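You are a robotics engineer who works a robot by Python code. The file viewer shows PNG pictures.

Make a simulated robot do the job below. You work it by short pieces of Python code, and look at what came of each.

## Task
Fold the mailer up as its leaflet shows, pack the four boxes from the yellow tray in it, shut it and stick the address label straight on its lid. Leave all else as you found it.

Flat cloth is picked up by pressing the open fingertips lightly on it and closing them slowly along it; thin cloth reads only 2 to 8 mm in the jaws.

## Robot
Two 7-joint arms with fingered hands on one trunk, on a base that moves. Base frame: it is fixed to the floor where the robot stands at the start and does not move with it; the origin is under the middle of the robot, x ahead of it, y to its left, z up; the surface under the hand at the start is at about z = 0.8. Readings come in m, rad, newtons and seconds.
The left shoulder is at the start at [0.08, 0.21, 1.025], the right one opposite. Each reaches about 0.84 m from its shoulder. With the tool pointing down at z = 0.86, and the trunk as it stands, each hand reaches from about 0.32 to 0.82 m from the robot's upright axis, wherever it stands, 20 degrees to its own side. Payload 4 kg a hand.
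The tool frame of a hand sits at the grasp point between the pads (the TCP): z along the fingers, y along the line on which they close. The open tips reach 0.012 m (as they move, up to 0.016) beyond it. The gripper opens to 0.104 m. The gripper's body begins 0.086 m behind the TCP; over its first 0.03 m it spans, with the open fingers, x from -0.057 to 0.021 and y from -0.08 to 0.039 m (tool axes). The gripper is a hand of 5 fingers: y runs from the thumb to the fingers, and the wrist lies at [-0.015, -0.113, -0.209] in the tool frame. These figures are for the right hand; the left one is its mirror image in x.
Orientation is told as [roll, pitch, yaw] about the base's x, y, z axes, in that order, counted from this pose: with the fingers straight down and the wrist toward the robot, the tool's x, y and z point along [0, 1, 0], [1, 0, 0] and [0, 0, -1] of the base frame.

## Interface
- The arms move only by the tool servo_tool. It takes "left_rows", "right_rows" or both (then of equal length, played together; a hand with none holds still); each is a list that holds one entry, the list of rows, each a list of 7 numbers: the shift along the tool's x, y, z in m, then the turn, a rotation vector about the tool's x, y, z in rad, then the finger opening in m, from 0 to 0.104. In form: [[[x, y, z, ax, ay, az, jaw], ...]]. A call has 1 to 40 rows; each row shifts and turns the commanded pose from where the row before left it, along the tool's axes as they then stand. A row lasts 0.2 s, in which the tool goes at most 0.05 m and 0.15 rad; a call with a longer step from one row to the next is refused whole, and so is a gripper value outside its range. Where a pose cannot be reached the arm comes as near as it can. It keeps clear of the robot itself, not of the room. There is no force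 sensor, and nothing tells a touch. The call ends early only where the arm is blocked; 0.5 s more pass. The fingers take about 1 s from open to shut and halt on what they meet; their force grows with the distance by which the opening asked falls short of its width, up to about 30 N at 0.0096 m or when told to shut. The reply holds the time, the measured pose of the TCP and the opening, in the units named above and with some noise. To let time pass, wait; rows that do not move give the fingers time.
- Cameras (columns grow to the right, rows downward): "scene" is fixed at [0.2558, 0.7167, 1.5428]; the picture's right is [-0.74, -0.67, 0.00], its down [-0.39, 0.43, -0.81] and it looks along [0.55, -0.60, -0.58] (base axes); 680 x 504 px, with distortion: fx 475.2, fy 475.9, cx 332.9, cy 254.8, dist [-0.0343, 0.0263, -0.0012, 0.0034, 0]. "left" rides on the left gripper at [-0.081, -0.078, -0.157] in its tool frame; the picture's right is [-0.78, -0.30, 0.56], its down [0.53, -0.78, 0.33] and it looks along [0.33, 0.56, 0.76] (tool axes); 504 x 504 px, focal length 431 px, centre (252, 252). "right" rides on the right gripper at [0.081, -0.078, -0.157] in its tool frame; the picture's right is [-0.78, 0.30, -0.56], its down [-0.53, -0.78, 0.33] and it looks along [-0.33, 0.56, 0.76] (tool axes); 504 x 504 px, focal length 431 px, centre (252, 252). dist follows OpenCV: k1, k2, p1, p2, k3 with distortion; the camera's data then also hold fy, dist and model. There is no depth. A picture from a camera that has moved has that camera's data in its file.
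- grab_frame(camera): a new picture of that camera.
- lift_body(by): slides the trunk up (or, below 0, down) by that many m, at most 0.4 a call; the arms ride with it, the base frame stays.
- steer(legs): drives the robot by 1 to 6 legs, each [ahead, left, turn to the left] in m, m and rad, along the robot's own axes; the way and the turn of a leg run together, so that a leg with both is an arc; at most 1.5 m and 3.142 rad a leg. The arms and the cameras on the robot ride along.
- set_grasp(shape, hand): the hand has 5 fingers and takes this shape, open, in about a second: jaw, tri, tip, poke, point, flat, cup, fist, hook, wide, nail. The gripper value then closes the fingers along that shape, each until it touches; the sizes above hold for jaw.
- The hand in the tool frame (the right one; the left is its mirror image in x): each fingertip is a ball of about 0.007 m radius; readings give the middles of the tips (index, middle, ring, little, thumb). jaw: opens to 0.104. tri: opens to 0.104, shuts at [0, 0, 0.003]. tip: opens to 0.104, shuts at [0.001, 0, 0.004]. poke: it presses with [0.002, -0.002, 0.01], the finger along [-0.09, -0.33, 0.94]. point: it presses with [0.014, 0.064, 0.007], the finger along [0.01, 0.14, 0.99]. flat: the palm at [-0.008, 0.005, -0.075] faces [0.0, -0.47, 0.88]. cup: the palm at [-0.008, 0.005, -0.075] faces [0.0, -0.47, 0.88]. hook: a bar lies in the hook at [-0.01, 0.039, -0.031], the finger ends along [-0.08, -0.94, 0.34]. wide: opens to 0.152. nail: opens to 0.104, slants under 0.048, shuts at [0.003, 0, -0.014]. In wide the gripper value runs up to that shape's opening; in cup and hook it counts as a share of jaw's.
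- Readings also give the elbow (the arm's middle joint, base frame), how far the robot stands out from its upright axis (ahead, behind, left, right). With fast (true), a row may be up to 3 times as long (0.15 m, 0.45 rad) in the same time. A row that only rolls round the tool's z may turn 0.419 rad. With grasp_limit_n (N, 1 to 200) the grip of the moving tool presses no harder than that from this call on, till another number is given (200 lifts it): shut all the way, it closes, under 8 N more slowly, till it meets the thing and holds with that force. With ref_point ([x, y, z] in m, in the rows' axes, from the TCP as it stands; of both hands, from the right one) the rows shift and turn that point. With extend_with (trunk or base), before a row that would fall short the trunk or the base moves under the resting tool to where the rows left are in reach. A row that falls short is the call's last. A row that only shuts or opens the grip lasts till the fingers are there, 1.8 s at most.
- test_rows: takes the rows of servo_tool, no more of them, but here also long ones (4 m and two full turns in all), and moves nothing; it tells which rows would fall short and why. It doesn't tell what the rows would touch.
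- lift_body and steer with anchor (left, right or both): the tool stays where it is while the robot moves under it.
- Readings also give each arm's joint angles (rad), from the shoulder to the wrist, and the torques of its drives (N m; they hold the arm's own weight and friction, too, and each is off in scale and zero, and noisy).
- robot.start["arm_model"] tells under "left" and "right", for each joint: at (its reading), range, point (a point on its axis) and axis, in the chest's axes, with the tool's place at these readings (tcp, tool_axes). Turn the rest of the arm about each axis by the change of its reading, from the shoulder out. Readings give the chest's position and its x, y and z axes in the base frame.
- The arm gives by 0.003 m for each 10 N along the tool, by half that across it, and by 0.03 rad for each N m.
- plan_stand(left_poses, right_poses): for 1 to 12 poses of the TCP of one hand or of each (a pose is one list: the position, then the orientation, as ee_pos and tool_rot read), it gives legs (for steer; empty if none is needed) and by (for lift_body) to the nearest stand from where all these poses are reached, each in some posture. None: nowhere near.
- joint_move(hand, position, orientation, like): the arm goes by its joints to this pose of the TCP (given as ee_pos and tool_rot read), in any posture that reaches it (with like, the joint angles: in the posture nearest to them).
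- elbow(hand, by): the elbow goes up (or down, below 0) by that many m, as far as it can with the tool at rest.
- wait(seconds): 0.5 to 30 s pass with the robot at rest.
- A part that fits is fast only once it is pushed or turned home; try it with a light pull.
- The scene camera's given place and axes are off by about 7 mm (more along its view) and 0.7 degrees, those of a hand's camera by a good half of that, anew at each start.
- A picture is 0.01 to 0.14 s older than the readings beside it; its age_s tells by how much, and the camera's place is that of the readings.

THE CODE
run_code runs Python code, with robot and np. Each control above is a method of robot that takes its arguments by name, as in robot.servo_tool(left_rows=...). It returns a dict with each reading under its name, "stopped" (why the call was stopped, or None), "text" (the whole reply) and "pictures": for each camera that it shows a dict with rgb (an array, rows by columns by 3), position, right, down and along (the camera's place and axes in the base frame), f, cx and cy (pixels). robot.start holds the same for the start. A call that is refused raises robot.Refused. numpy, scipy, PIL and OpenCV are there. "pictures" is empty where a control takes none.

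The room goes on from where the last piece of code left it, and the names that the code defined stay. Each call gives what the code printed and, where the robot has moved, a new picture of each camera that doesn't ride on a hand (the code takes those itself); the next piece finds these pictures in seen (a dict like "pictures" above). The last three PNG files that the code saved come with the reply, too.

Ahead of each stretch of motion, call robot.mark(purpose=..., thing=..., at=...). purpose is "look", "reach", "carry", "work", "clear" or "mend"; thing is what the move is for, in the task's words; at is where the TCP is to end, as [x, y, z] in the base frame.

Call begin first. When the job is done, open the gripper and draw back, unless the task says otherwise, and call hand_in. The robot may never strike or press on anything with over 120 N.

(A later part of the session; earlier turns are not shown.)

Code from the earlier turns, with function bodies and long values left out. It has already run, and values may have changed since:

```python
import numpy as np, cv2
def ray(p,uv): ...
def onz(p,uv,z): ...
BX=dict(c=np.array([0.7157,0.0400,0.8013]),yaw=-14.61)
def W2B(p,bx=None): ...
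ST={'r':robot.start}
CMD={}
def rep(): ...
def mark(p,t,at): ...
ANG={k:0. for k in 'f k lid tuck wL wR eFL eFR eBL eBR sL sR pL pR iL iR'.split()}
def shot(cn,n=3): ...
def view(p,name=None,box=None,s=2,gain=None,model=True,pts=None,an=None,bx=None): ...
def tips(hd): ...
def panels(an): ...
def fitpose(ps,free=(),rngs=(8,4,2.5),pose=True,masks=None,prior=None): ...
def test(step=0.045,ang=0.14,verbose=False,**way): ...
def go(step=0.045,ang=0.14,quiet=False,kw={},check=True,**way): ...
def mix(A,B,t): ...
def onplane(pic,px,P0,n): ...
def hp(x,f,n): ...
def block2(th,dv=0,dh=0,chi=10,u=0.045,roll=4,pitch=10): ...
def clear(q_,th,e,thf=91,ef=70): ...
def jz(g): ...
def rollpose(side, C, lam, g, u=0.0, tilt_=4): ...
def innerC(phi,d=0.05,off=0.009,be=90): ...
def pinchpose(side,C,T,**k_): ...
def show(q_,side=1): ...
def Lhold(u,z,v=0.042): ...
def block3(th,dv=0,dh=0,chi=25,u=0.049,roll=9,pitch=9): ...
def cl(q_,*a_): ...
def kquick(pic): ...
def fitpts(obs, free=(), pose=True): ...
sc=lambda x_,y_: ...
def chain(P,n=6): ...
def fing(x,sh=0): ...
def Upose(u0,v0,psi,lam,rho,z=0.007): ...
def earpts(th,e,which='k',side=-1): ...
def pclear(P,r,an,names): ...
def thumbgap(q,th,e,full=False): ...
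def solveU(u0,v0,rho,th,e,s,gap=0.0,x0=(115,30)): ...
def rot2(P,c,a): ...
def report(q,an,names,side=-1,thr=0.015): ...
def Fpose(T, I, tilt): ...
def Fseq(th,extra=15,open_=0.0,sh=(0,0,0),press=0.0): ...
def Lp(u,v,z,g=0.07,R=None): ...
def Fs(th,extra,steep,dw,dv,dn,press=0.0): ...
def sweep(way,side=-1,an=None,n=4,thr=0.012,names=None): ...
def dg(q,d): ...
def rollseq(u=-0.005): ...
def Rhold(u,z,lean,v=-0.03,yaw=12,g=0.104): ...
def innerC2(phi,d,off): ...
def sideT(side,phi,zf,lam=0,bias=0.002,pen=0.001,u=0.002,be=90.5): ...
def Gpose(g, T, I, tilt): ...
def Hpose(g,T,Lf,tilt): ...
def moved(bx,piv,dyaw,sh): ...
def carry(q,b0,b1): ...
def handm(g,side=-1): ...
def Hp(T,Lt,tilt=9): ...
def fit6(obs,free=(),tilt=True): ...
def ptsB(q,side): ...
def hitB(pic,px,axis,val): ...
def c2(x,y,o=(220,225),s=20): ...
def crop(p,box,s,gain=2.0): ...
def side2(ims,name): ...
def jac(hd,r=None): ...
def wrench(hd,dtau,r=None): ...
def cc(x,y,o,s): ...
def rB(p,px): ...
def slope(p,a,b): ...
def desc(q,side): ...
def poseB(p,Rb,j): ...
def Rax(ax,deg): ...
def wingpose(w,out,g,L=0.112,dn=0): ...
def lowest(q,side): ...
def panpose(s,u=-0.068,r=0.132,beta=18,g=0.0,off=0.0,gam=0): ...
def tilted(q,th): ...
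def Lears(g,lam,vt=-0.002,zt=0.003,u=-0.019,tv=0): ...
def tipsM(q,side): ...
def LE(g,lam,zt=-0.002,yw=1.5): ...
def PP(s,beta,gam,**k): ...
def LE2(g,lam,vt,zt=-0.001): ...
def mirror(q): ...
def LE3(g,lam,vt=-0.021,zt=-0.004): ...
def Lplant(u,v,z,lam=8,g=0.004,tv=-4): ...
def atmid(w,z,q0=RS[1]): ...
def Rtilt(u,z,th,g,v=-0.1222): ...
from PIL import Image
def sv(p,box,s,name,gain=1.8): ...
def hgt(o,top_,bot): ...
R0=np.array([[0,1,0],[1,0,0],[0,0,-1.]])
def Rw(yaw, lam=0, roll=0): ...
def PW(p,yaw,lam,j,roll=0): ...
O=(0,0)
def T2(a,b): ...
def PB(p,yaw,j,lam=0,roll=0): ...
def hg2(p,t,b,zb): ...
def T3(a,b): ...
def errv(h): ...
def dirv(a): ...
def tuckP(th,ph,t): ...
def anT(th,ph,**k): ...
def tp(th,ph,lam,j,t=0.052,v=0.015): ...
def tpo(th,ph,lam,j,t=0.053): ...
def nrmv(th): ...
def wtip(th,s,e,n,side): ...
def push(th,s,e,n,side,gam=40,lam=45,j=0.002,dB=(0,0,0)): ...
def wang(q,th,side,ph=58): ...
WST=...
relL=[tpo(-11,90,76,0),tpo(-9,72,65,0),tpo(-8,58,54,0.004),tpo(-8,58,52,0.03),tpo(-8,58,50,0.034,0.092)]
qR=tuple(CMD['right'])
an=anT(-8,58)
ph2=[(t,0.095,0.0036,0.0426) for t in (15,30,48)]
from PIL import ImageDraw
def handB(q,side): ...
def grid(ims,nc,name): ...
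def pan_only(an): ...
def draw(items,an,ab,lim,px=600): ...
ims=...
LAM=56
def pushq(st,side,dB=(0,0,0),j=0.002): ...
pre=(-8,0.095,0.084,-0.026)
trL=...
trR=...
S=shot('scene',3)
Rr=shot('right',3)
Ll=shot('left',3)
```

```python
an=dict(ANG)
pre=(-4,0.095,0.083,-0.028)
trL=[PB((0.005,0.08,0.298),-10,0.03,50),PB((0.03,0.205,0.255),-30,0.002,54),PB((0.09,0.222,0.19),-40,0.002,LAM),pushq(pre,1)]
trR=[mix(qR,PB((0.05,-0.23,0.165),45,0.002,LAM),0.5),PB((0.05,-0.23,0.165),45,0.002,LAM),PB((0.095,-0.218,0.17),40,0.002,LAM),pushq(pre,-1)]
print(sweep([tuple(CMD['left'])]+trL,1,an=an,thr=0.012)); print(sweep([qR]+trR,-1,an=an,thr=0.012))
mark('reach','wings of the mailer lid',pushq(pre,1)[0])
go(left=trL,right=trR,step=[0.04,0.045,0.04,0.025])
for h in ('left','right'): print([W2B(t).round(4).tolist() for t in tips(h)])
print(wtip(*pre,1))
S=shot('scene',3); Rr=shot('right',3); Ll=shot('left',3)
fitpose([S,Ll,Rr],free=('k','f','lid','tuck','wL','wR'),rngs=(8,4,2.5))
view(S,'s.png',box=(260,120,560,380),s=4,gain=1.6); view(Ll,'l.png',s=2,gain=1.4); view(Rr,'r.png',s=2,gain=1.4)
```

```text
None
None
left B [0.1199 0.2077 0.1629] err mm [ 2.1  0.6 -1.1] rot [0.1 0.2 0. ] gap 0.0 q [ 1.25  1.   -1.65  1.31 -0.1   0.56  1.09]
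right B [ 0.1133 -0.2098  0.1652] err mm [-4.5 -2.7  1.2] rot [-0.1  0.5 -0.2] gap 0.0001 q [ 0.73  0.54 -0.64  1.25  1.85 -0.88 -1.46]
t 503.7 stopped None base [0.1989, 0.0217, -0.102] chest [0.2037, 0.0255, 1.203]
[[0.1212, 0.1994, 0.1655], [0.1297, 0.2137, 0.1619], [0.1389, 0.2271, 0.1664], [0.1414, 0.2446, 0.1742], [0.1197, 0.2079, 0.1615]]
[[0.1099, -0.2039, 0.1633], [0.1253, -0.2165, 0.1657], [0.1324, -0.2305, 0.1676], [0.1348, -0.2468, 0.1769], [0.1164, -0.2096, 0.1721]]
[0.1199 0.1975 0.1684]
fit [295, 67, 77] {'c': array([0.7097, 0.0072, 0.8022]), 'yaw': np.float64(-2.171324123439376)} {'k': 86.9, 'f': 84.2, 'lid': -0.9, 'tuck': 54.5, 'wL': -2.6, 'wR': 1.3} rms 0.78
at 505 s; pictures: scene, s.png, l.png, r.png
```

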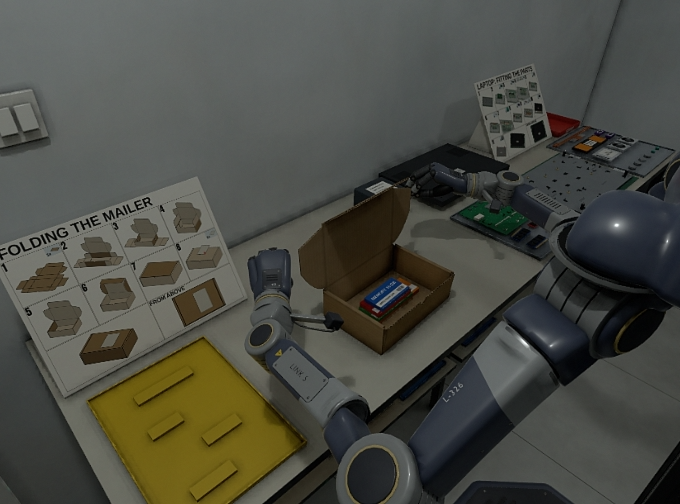

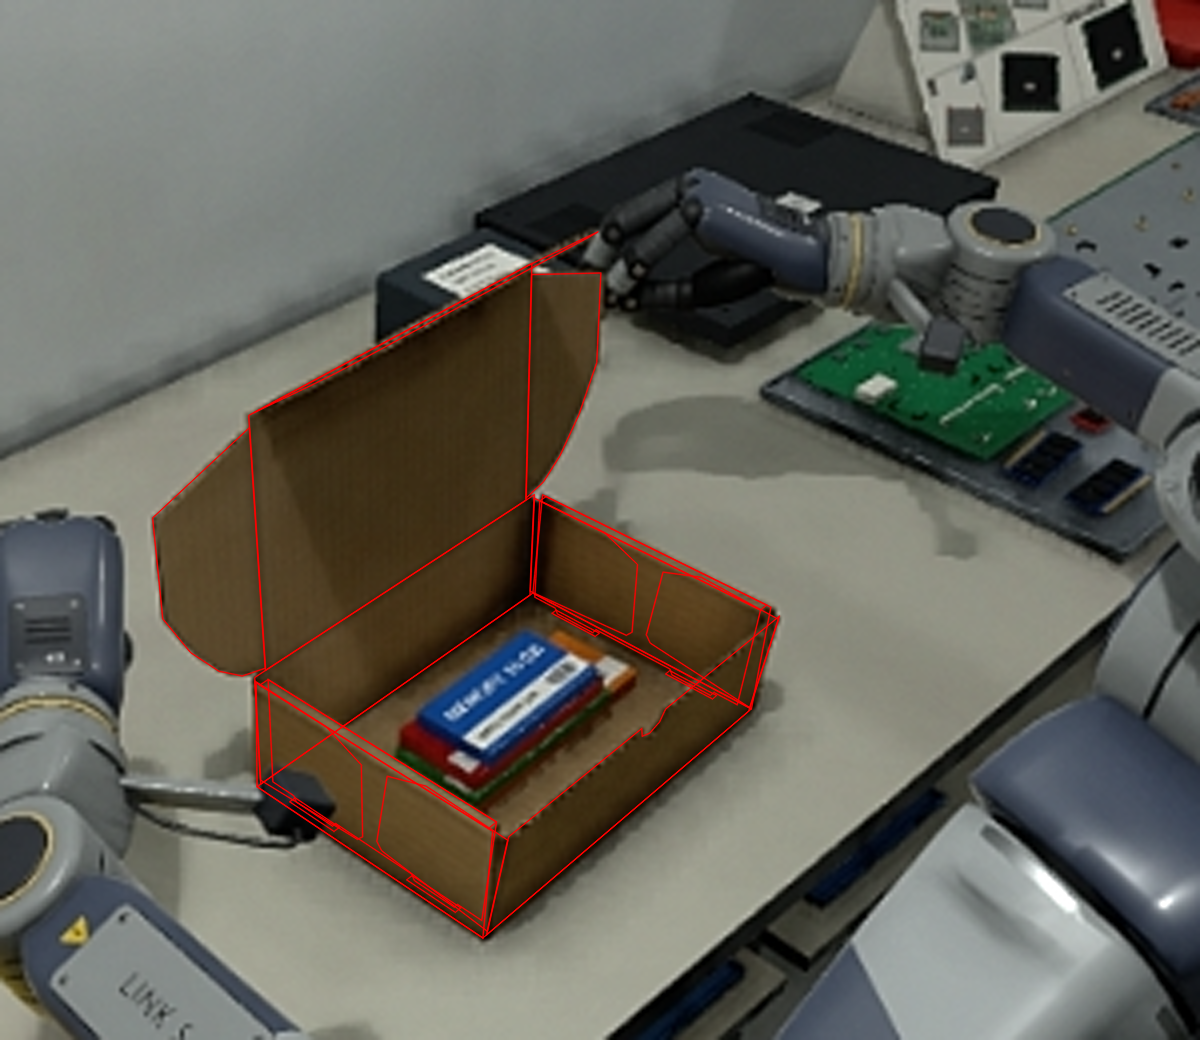

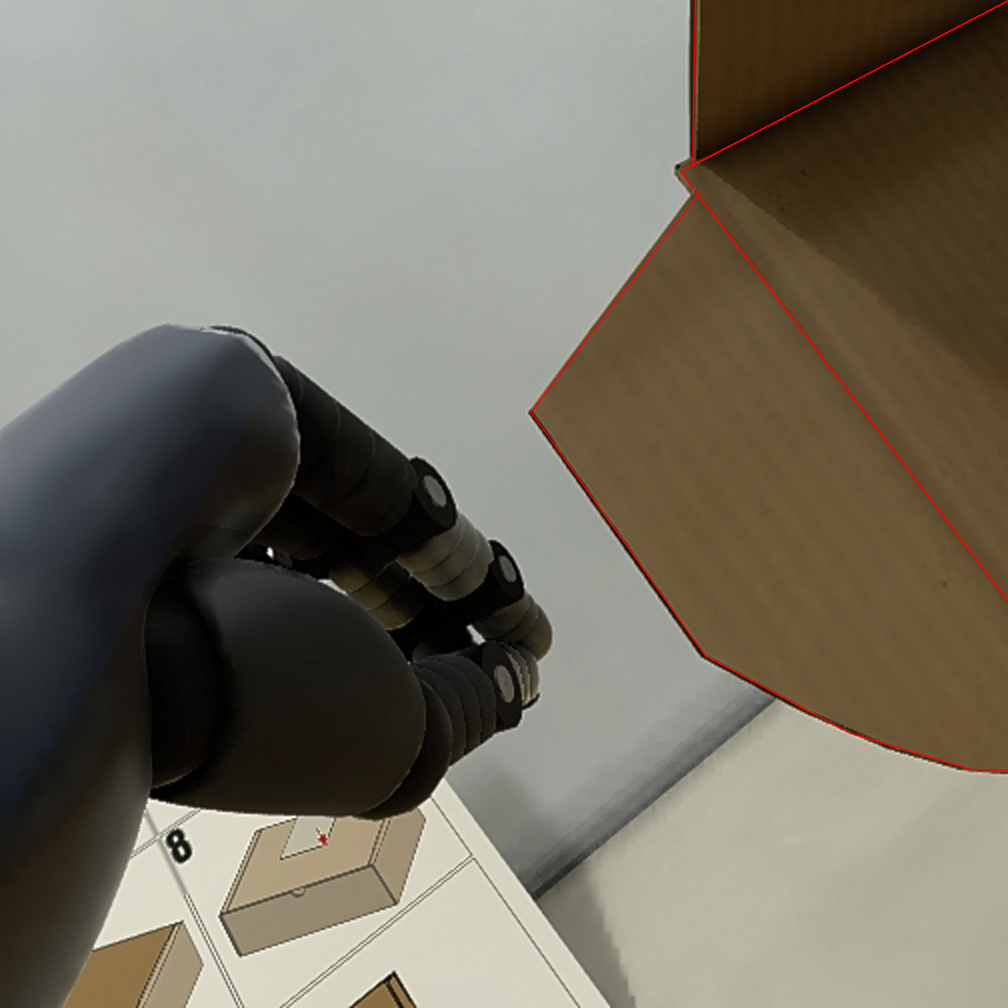

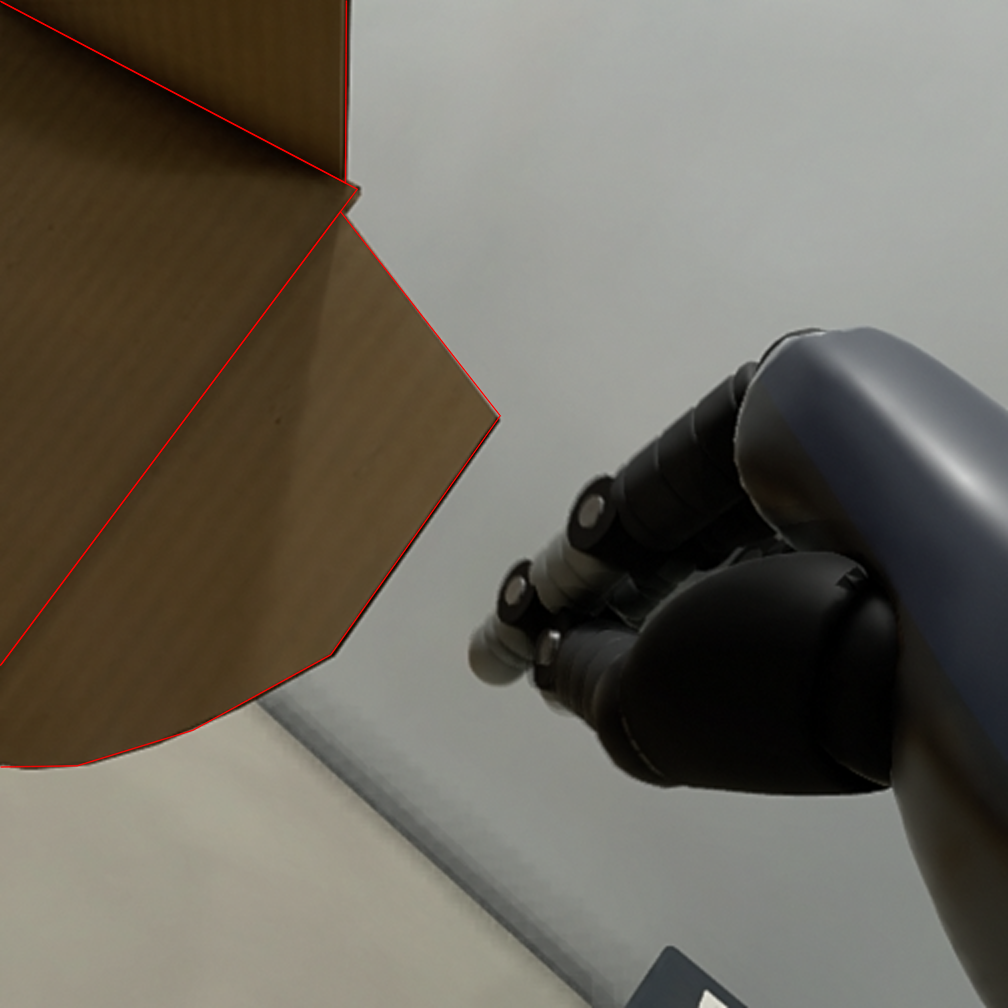

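```python
pn=panels(ANG); H=(np.array(pn['lid'][0])+np.array(pn['lid'][3]))/2
eL=np.array([0.002,0.0006,-0.001]); eR=np.array([-0.004,-0.0025,0.001])
JP=0.006; SS=0.097
def both(sts): return dict(left=[pushq(s,1,-eL,JP) for s in sts],right=[pushq(s,-1,-eR,JP) for s in sts])
mark('work','fold the lid wings in',pushq((0,SS,0.0036,0.0426),1)[0])
go(**both([(-4,SS,0.072,-0.026)]),kw=dict(grasp_limit_n=200),quiet=True)
for h in ('left','right'): print([W2B(t).round(4).tolist() for t in tips(h)])
go(**both([(-4,SS,0.062,-0.020),(-2,SS,0.0583,-0.003),(-1,SS,0.0517,0.013),(0,SS,0.037,0.031)]),step=0.011)
for h in ('left','right'): print([W2B(t).round(4).tolist() for t in tips(h)])
print(wtip(0,SS,0.037,0.031,1))
S=shot('scene',3); Rr=shot('right',3); Ll=shot('left',3)
an=anT(0,54.5,wL=52,wR=52)
view(S,'s.png',box=(260,120,560,380),s=4,gain=1.6,an=an); view(Ll,'l.png',s=2,gain=1.4,an=an); view(Rr,'r.png',s=2,gain=1.4,an=an)
```

```text
[[0.118, 0.1872, 0.1708], [0.1295, 0.1996, 0.1705], [0.137, 0.2143, 0.1729], [0.1402, 0.2312, 0.1809], [0.1136, 0.2, 0.1543]]
[[0.1153, -0.1929, 0.1644], [0.1307, -0.2041, 0.1678], [0.1399, -0.2164, 0.172], [0.1424, -0.233, 0.1801], [0.1206, -0.1974, 0.1715]]
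left B [0.0515 0.1625 0.1669] err mm [ 1.6  1.3 -0.6] rot [ 0.1  0.1 -0.3] gap 0.0077 q [ 1.47  0.92 -1.81  1.64 -0.15  0.4   1.03]
right B [ 0.0539 -0.1608  0.1656] err mm [-1.9 -1.5  0.1] rot [ 0.1  0.4 -0.3] gap 0.0032 q [ 0.82  0.29 -0.69  1.56  1.65 -0.87 -1.34]
t 508.4 stopped None base [0.1989, 0.0217, -0.102] chest [0.2032, 0.0258, 1.2029]
[[0.0538, 0.1523, 0.173], [0.0653, 0.1647, 0.1728], [0.0728, 0.1794, 0.1751], [0.0761, 0.1963, 0.1832], [0.0486, 0.1645, 0.1555]]
[[0.0546, -0.1519, 0.1691], [0.0666, -0.1657, 0.1698], [0.0758, -0.1791, 0.1737], [0.0782, -0.1958, 0.1818], [0.0568, -0.1607, 0.1754]]
[0.0548 0.1515 0.1726]
at 508 s; pictures: scene, s.png, l.png, r.png
```

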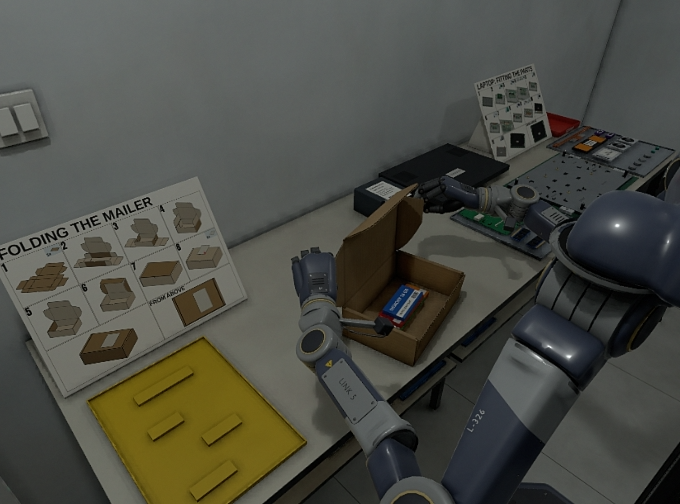

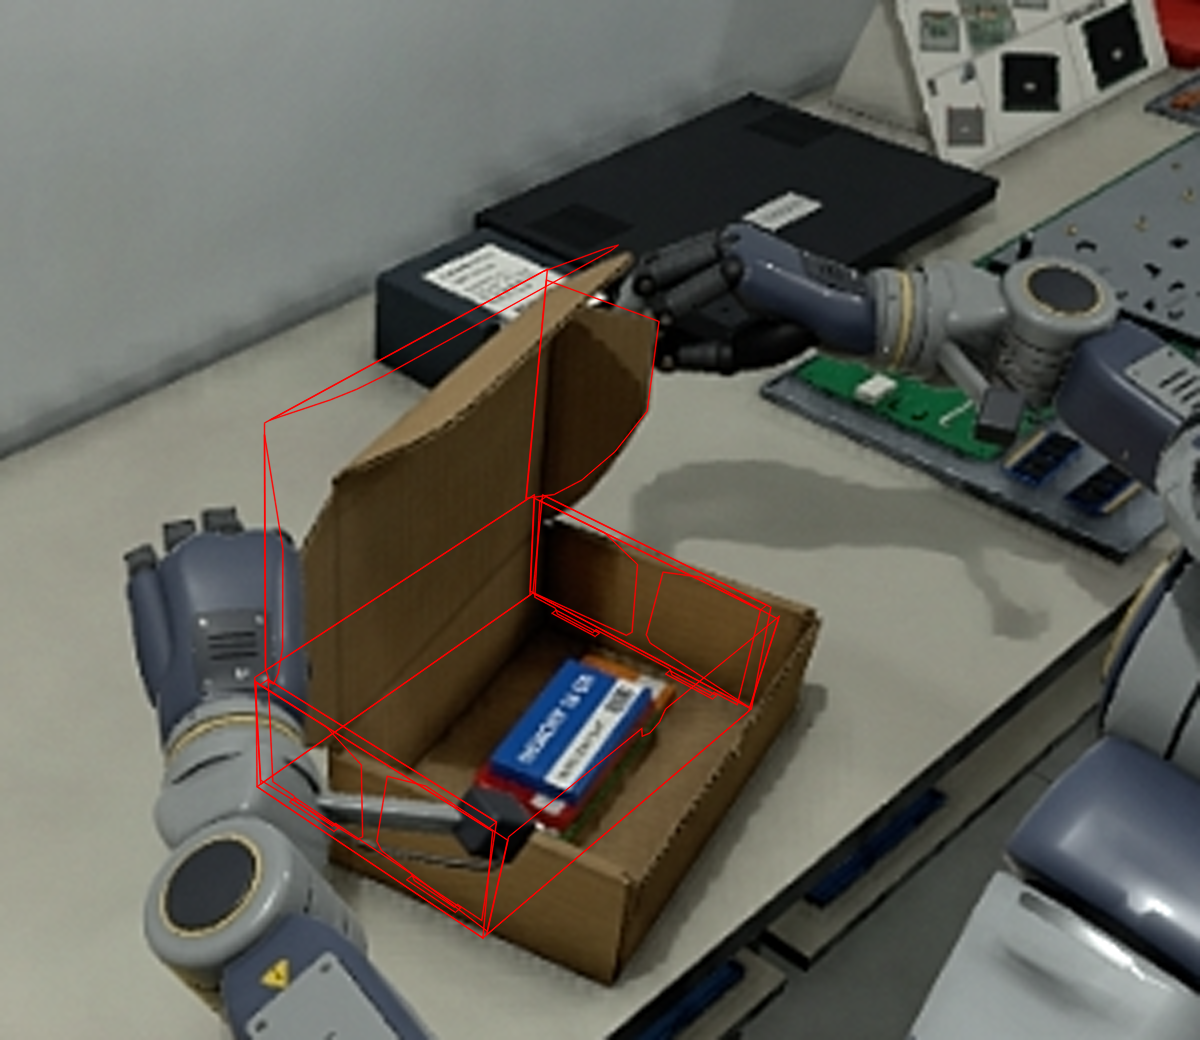

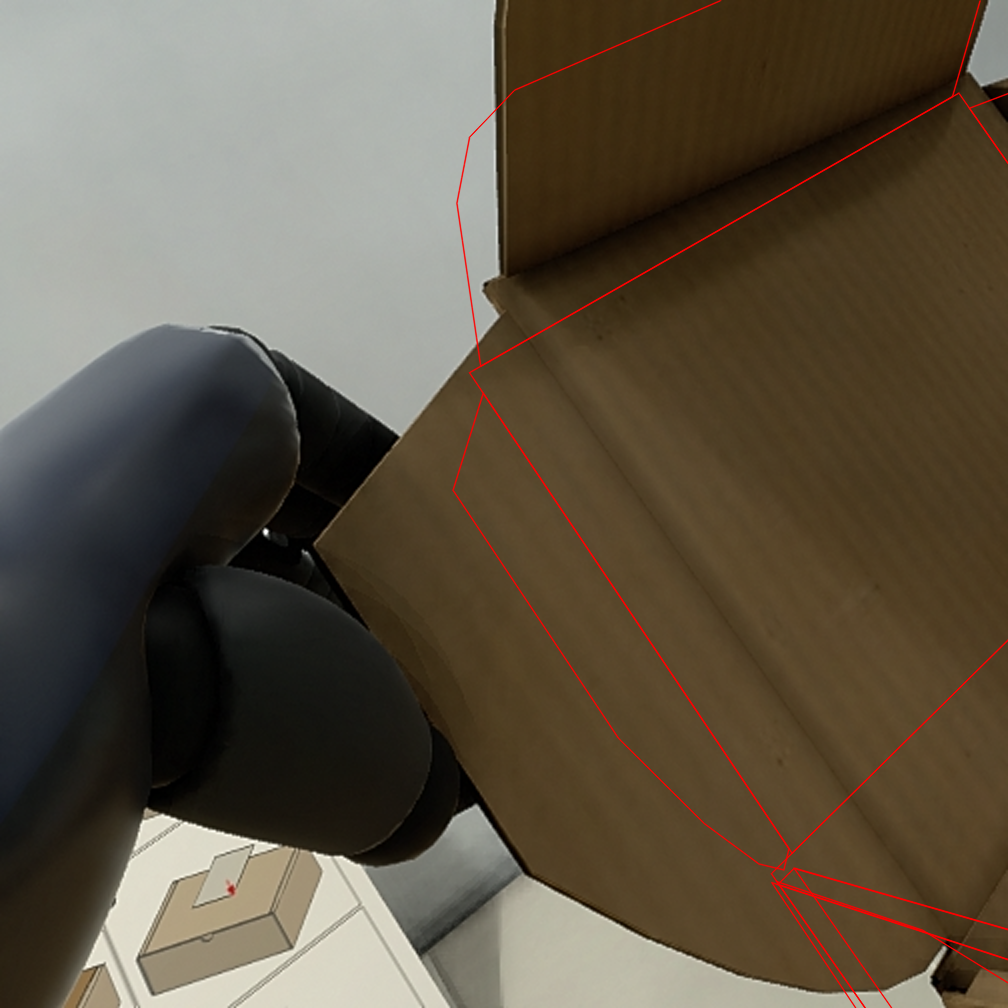

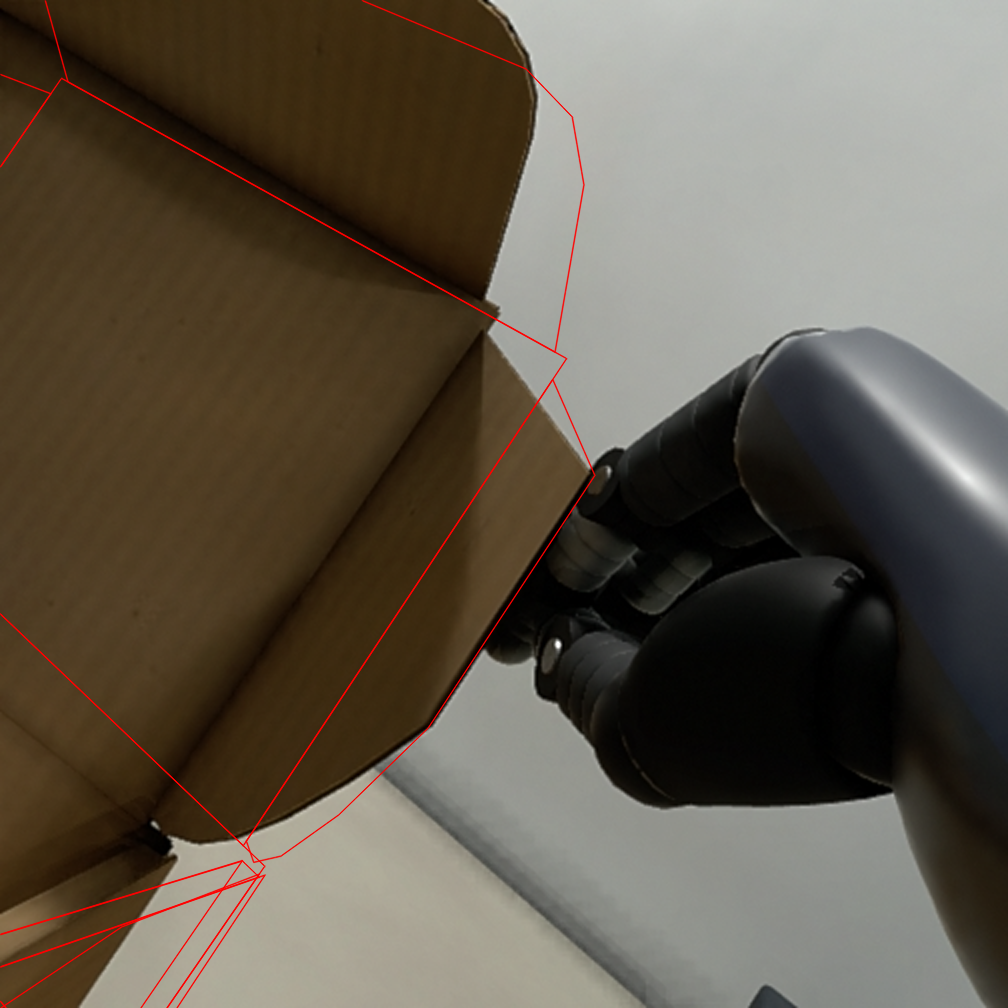

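```python
pts=[(330,750),(625,878),(818,615),(545,522)]
W=[onz(S,cc(x,y,(260,120),4),0.8022+0.0765) for x,y in pts]; print(np.round(W,4))
c=np.mean(W,0); d=(W[0]+W[1]-W[2]-W[3]); yaw=np.degrees(np.arctan2(-d[0],d[1])); print(c,yaw)
BX['c']=np.array([c[0],c[1],0.8022]); BX['yaw']=yaw
ANG.update(anT(2,54.5,wL=10,wR=30))
fitpose([S],free=('lid','wL','wR'),rngs=(14,8,4))
fitpose([S,Ll,Rr],free=('k','lid','tuck','wL','wR'),rngs=(14,8,4,2.5))
view(S,'s.png',box=(260,120,560,380),s=4,gain=1.6); view(Ll,'l.png',s=2,gain=1.4); view(Rr,'r.png',s=2,gain=1.4)
for h in ('left','right'): print([W2B(t).round(4).tolist() for t in tips(h)])
```

```text
[[ 0.7309  0.1446  0.8787]
 [ 0.5663  0.1197  0.8787]
 [ 0.5993 -0.1263  0.8787]
 [ 0.768  -0.0981  0.8787]]
[0.6661 0.01   0.8787] 8.171651607251148
fit [392] {'c': array([0.6656, 0.0093, 0.8022]), 'yaw': np.float64(8.03737985266246)} {'lid': -0.9, 'wL': 22.5, 'wR': 38.2} rms 0.83
fit [293, 84, 51] {'c': array([0.6663, 0.0065, 0.8022]), 'yaw': np.float64(8.664402443118782)} {'k': 86.7, 'lid': 1.8, 'tuck': 50.8, 'wL': 17.5, 'wR': 41.0} rms 0.88
[[0.1244, 0.1336, 0.173], [0.1381, 0.1435, 0.1728], [0.1482, 0.1566, 0.1751], [0.1546, 0.1726, 0.1832], [0.1216, 0.1466, 0.1555]]
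[[0.0681, -0.1654, 0.1691], [0.0772, -0.1812, 0.1698], [0.0837, -0.1961, 0.1737], [0.083, -0.2129, 0.1818], [0.0686, -0.1744, 0.1754]]
at 508 s; pictures: s.png, l.png, r.png
```

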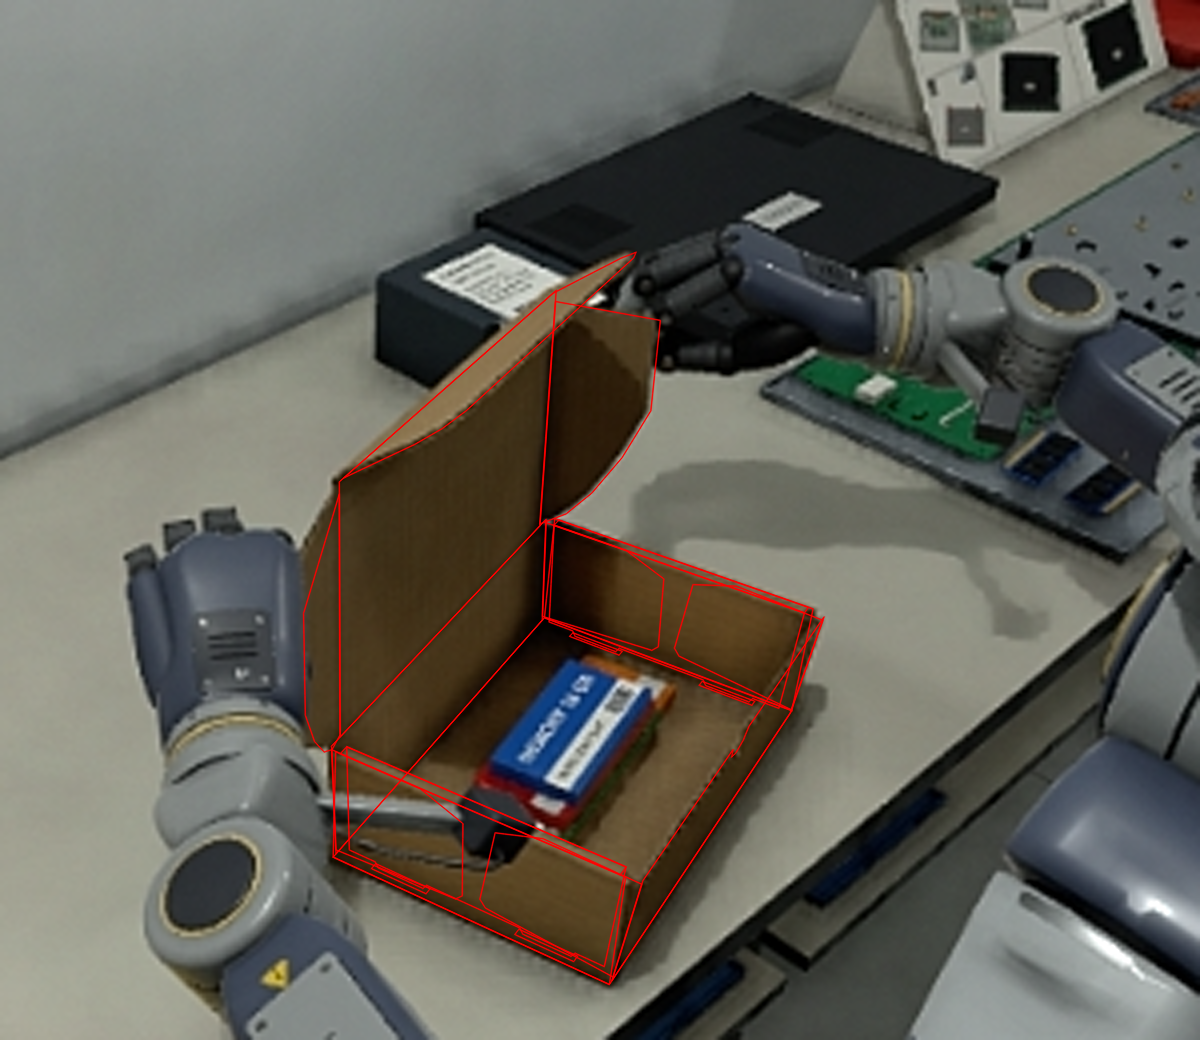

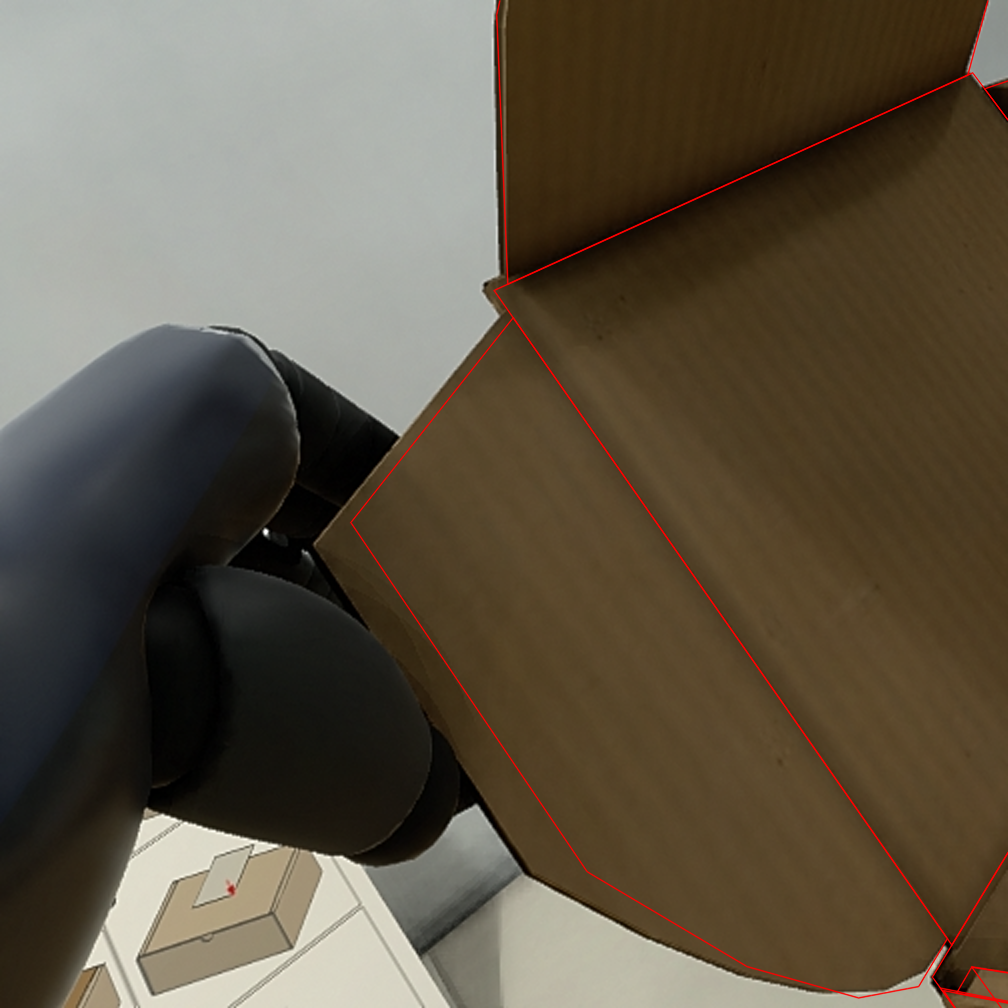

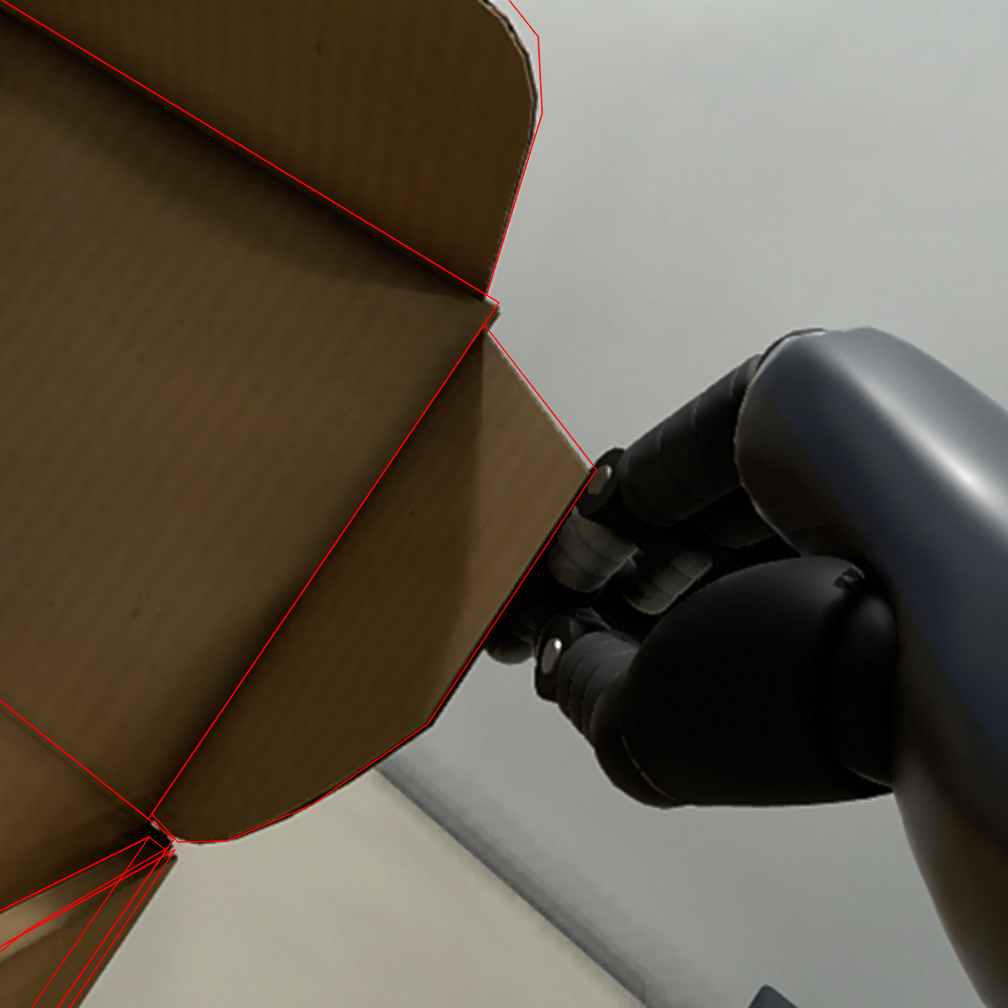

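```python
def edge_from_cam(pic,top_,bot,s=2,L=0.0605):
    o=np.array(pic['position']); 
    def rd(px):
        r=ray(pic,cc(*px,O,s)); r=np.array(r[-1] if isinstance(r,tuple) else r); return r/np.linalg.norm(r)
    r1,r2=rd(top_),rd(bot)
    t=np.linalg.lstsq(np.c_[r1,-r2],np.array([0,0,L]),rcond=None)[0]
    return o+t[0]*r1,o+t[1]*r2
eLt,eLb=edge_from_cam(Ll,(315,545),(525,872)); eRt,eRb=edge_from_cam(Rr,(592,470),(430,727))
print(eLt,eLb,W2B(eLt),W2B(eLb)); print(eRt,eRb,W2B(eRt),W2B(eRb))
pn=panels(ANG); print(pn['wL'][4:6],pn['wR'][4:6])
def meas(h):
    r=ST['r']; from scipy.spatial.transform import Rotation as Ro
    return (np.array(r[h+'_ee_pos']),CMD[h][1],max(r[h+'_finger_gap'],0.002))
ims=[draw([(meas('left'),1),(meas('right'),-1)],ANG,(1,0),(-0.3,0.3,-0.15,0.2),px=1400),draw([(meas('left'),1),(meas('right'),-1)],ANG,(1,2),(-0.3,0.3,-0.02,0.33),px=1400)]
grid(ims,1,'a.png')
print(report(meas('left'),ANG,['wL'],1,0.012)); print(report(meas('right'),ANG,['wR'],-1,0.012))
```

```text
[0.721  0.1962 1.0084] [0.7211 0.1969 0.9479] [0.0826 0.1792 0.2062] [0.0828 0.1799 0.1457]
[ 0.7372 -0.1482  1.0072] [ 0.7376 -0.1494  0.9467] [ 0.0468 -0.1636  0.205 ] [ 0.0469 -0.1649  0.1445]
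[[0.068  0.1776 0.1447]
 [0.0695 0.1776 0.2049]] [[ 0.0445 -0.1644  0.1453]
 [ 0.0461 -0.1644  0.2055]]
t[wL:2@11] palm[wL:11@1]
i[wR:4@8] t[wR:8@3]
at 508 s; pictures: a.png
```

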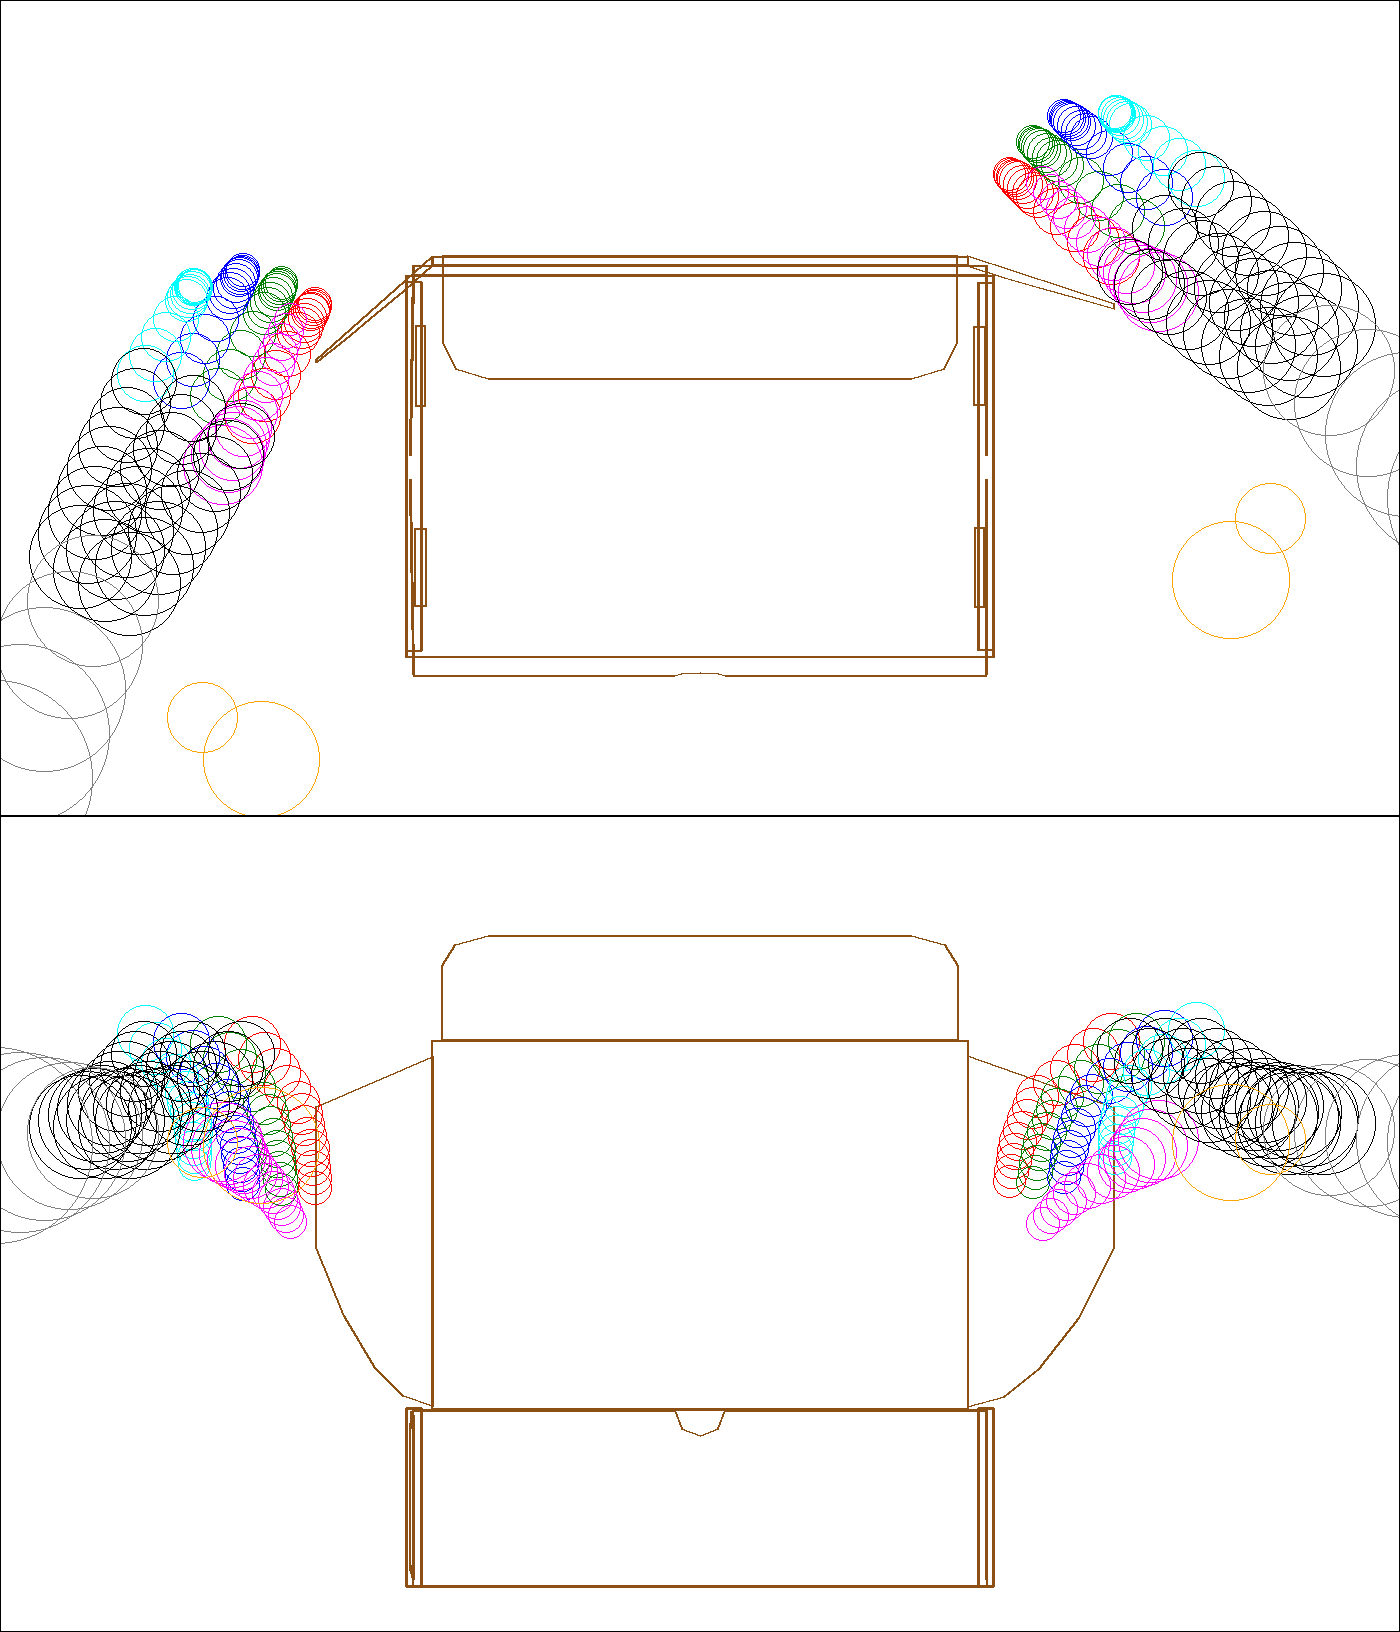

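```python
PL=np.array([0.721,0.1965,0.98]); PR=np.array([0.7374,-0.149,0.98])
qL0=tuple(CMD['left']); qR0=tuple(CMD['right'])
def about(q,P,dyaw,Pn):
    Rz_=Rax((0,0,1),dyaw); return (np.array(Pn)+Rz_@(q[0]-P),Rz_@q[1],q[2])
PLe=np.array([0.7075,0.151,0.98]); PRe=np.array([0.7125,-0.131,0.98])
def st(f,rl,rr): return about(qL0,PL,rl,PL+(PLe-PL)*f),about(qR0,PR,rr,PR+(PRe-PR)*f)
sts=[st(0.03,11,-6),st(0.08,22,-12),st(0.3,22,-12),st(0.55,22,-12)]
full=sts+[st(1,22,-12)]
test(left=[s[0] for s in full],right=[s[1] for s in full],verbose=True)
mark('mend','fold the lid wings in after the mailer slid',full[-1][0][0])
go(left=[s[0] for s in sts],right=[s[1] for s in sts],step=0.012,ang=0.1)
S=shot('scene',3); Rr=shot('right',3); Ll=shot('left',3)
sv(S,(260,120,560,380),4,'s.png',1.6); sv(Ll,(0,0,504,504),2,'l.png',1.4); sv(Rr,(0,0,504,504),2,'r.png',1.4)
```

```text
7 rows: every row is in reach
Traceback (most recent call last):
  File "code259", line 11, in <module>
    go(left=[s[0] for s in sts],right=[s[1] for s in sts],step=0.012,ang=0.1)
    ~~^^^^^^^^^^^^^^^^^^^^^^^^^^^^^^^^^^^^^^^^^^^^^^^^^^^^^^^^^^^^^^^^^^^^^^^
  File "code24", line 17, in go
    if not quiet: rep()
                  ~~~^^
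  File "code8", line 18, in rep
    p,R=meas(hd);c=CMD[hd]
    ^^^
ValueError: too many values to unpack (expected 2)
at 510 s; pictures: scene
```

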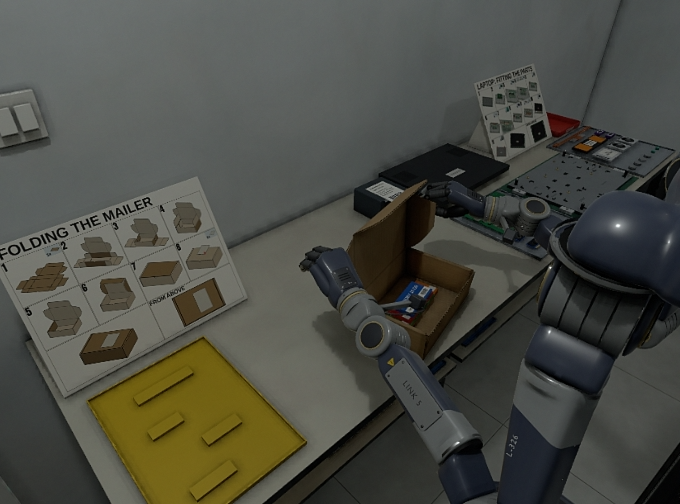

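```python
from scipy.spatial.transform import Rotation as _Ro
def meas(hd):
    r=ST['r']; return np.array(r[hd+'_ee_pos']), _Ro.from_euler('xyz',r[hd+'_tool_rot']).as_matrix()@R0
def measq(h):
    p,R=meas(h); return (p,R,max(ST['r'][h+'_finger_gap'],0.002))
import types
mine={'tp','st','both','push','draw','grid','about','H','G','A','O','J','off','way','pn','an','up','o','c','d','e','g','q','z','W','R0','R1','R2','R3','L1','L2','L3','L4','L5','T2','T3','LL','SS','PL','PR','PB','PW','sv','zt','Rw','dirv','nrmv','wtip','wang','Cc','hm','r','pre','full','sts','tgt','gap','p0','eL','eR','LAM','JP','Bo','P','a','b','hgt','hg2','handB','app','fold','stages','ims','pts','yaw','errv','tB','e1','e2','d0','d1','G2','S2','tz','dz','ph0','th0','ph2','meas'}
def names(co):
    s=set(co.co_names)
    for k in co.co_consts:
        if isinstance(k,types.CodeType): s|=names(k)
    return s
for k,f in list(globals().items()):
    if isinstance(f,types.FunctionType) and f.__code__.co_filename.startswith('code') and int(f.__code__.co_filename[4:])<228:
        x=names(f.__code__)&mine
        if x: print(k,f.__code__.co_filename,x)
rep()
S=shot('scene',3); Rr=shot('right',3); Ll=shot('left',3)
sv(S,(260,120,560,380),4,'s.png',1.6); sv(Ll,(0,0,504,504),2,'l.png',1.4); sv(Rr,(0,0,504,504),2,'r.png',1.4)
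```

```text
sync code8 {'meas'}
rep code8 {'meas'}
tips code8 {'meas'}
toolpts code59 {'meas'}
T2 code226 {'O'}
hgt code221 {'zt'}
Rw code222 {'R0'}
PW code223 {'Rw'}
left B [0.1246 0.1379 0.1669] err mm [ 2.8  0.9 -0.6] rot [-0.   0.1  0.1] gap 0.0061 q [ 1.69  0.51 -1.89  1.86 -0.31 -0.06  0.79]
right B [ 0.0494 -0.1672  0.1678] err mm [-4.2 -2.   2.3] rot [ 0.4  0.1 -0.3] gap 0.011 q [ 0.82  0.07 -0.69  1.75  1.42 -0.69 -1.26]
t 510.1 stopped None base [0.1989, 0.0217, -0.102] chest [0.2039, 0.0263, 1.2038]
at 510 s; pictures: s.png, l.png, r.png
```

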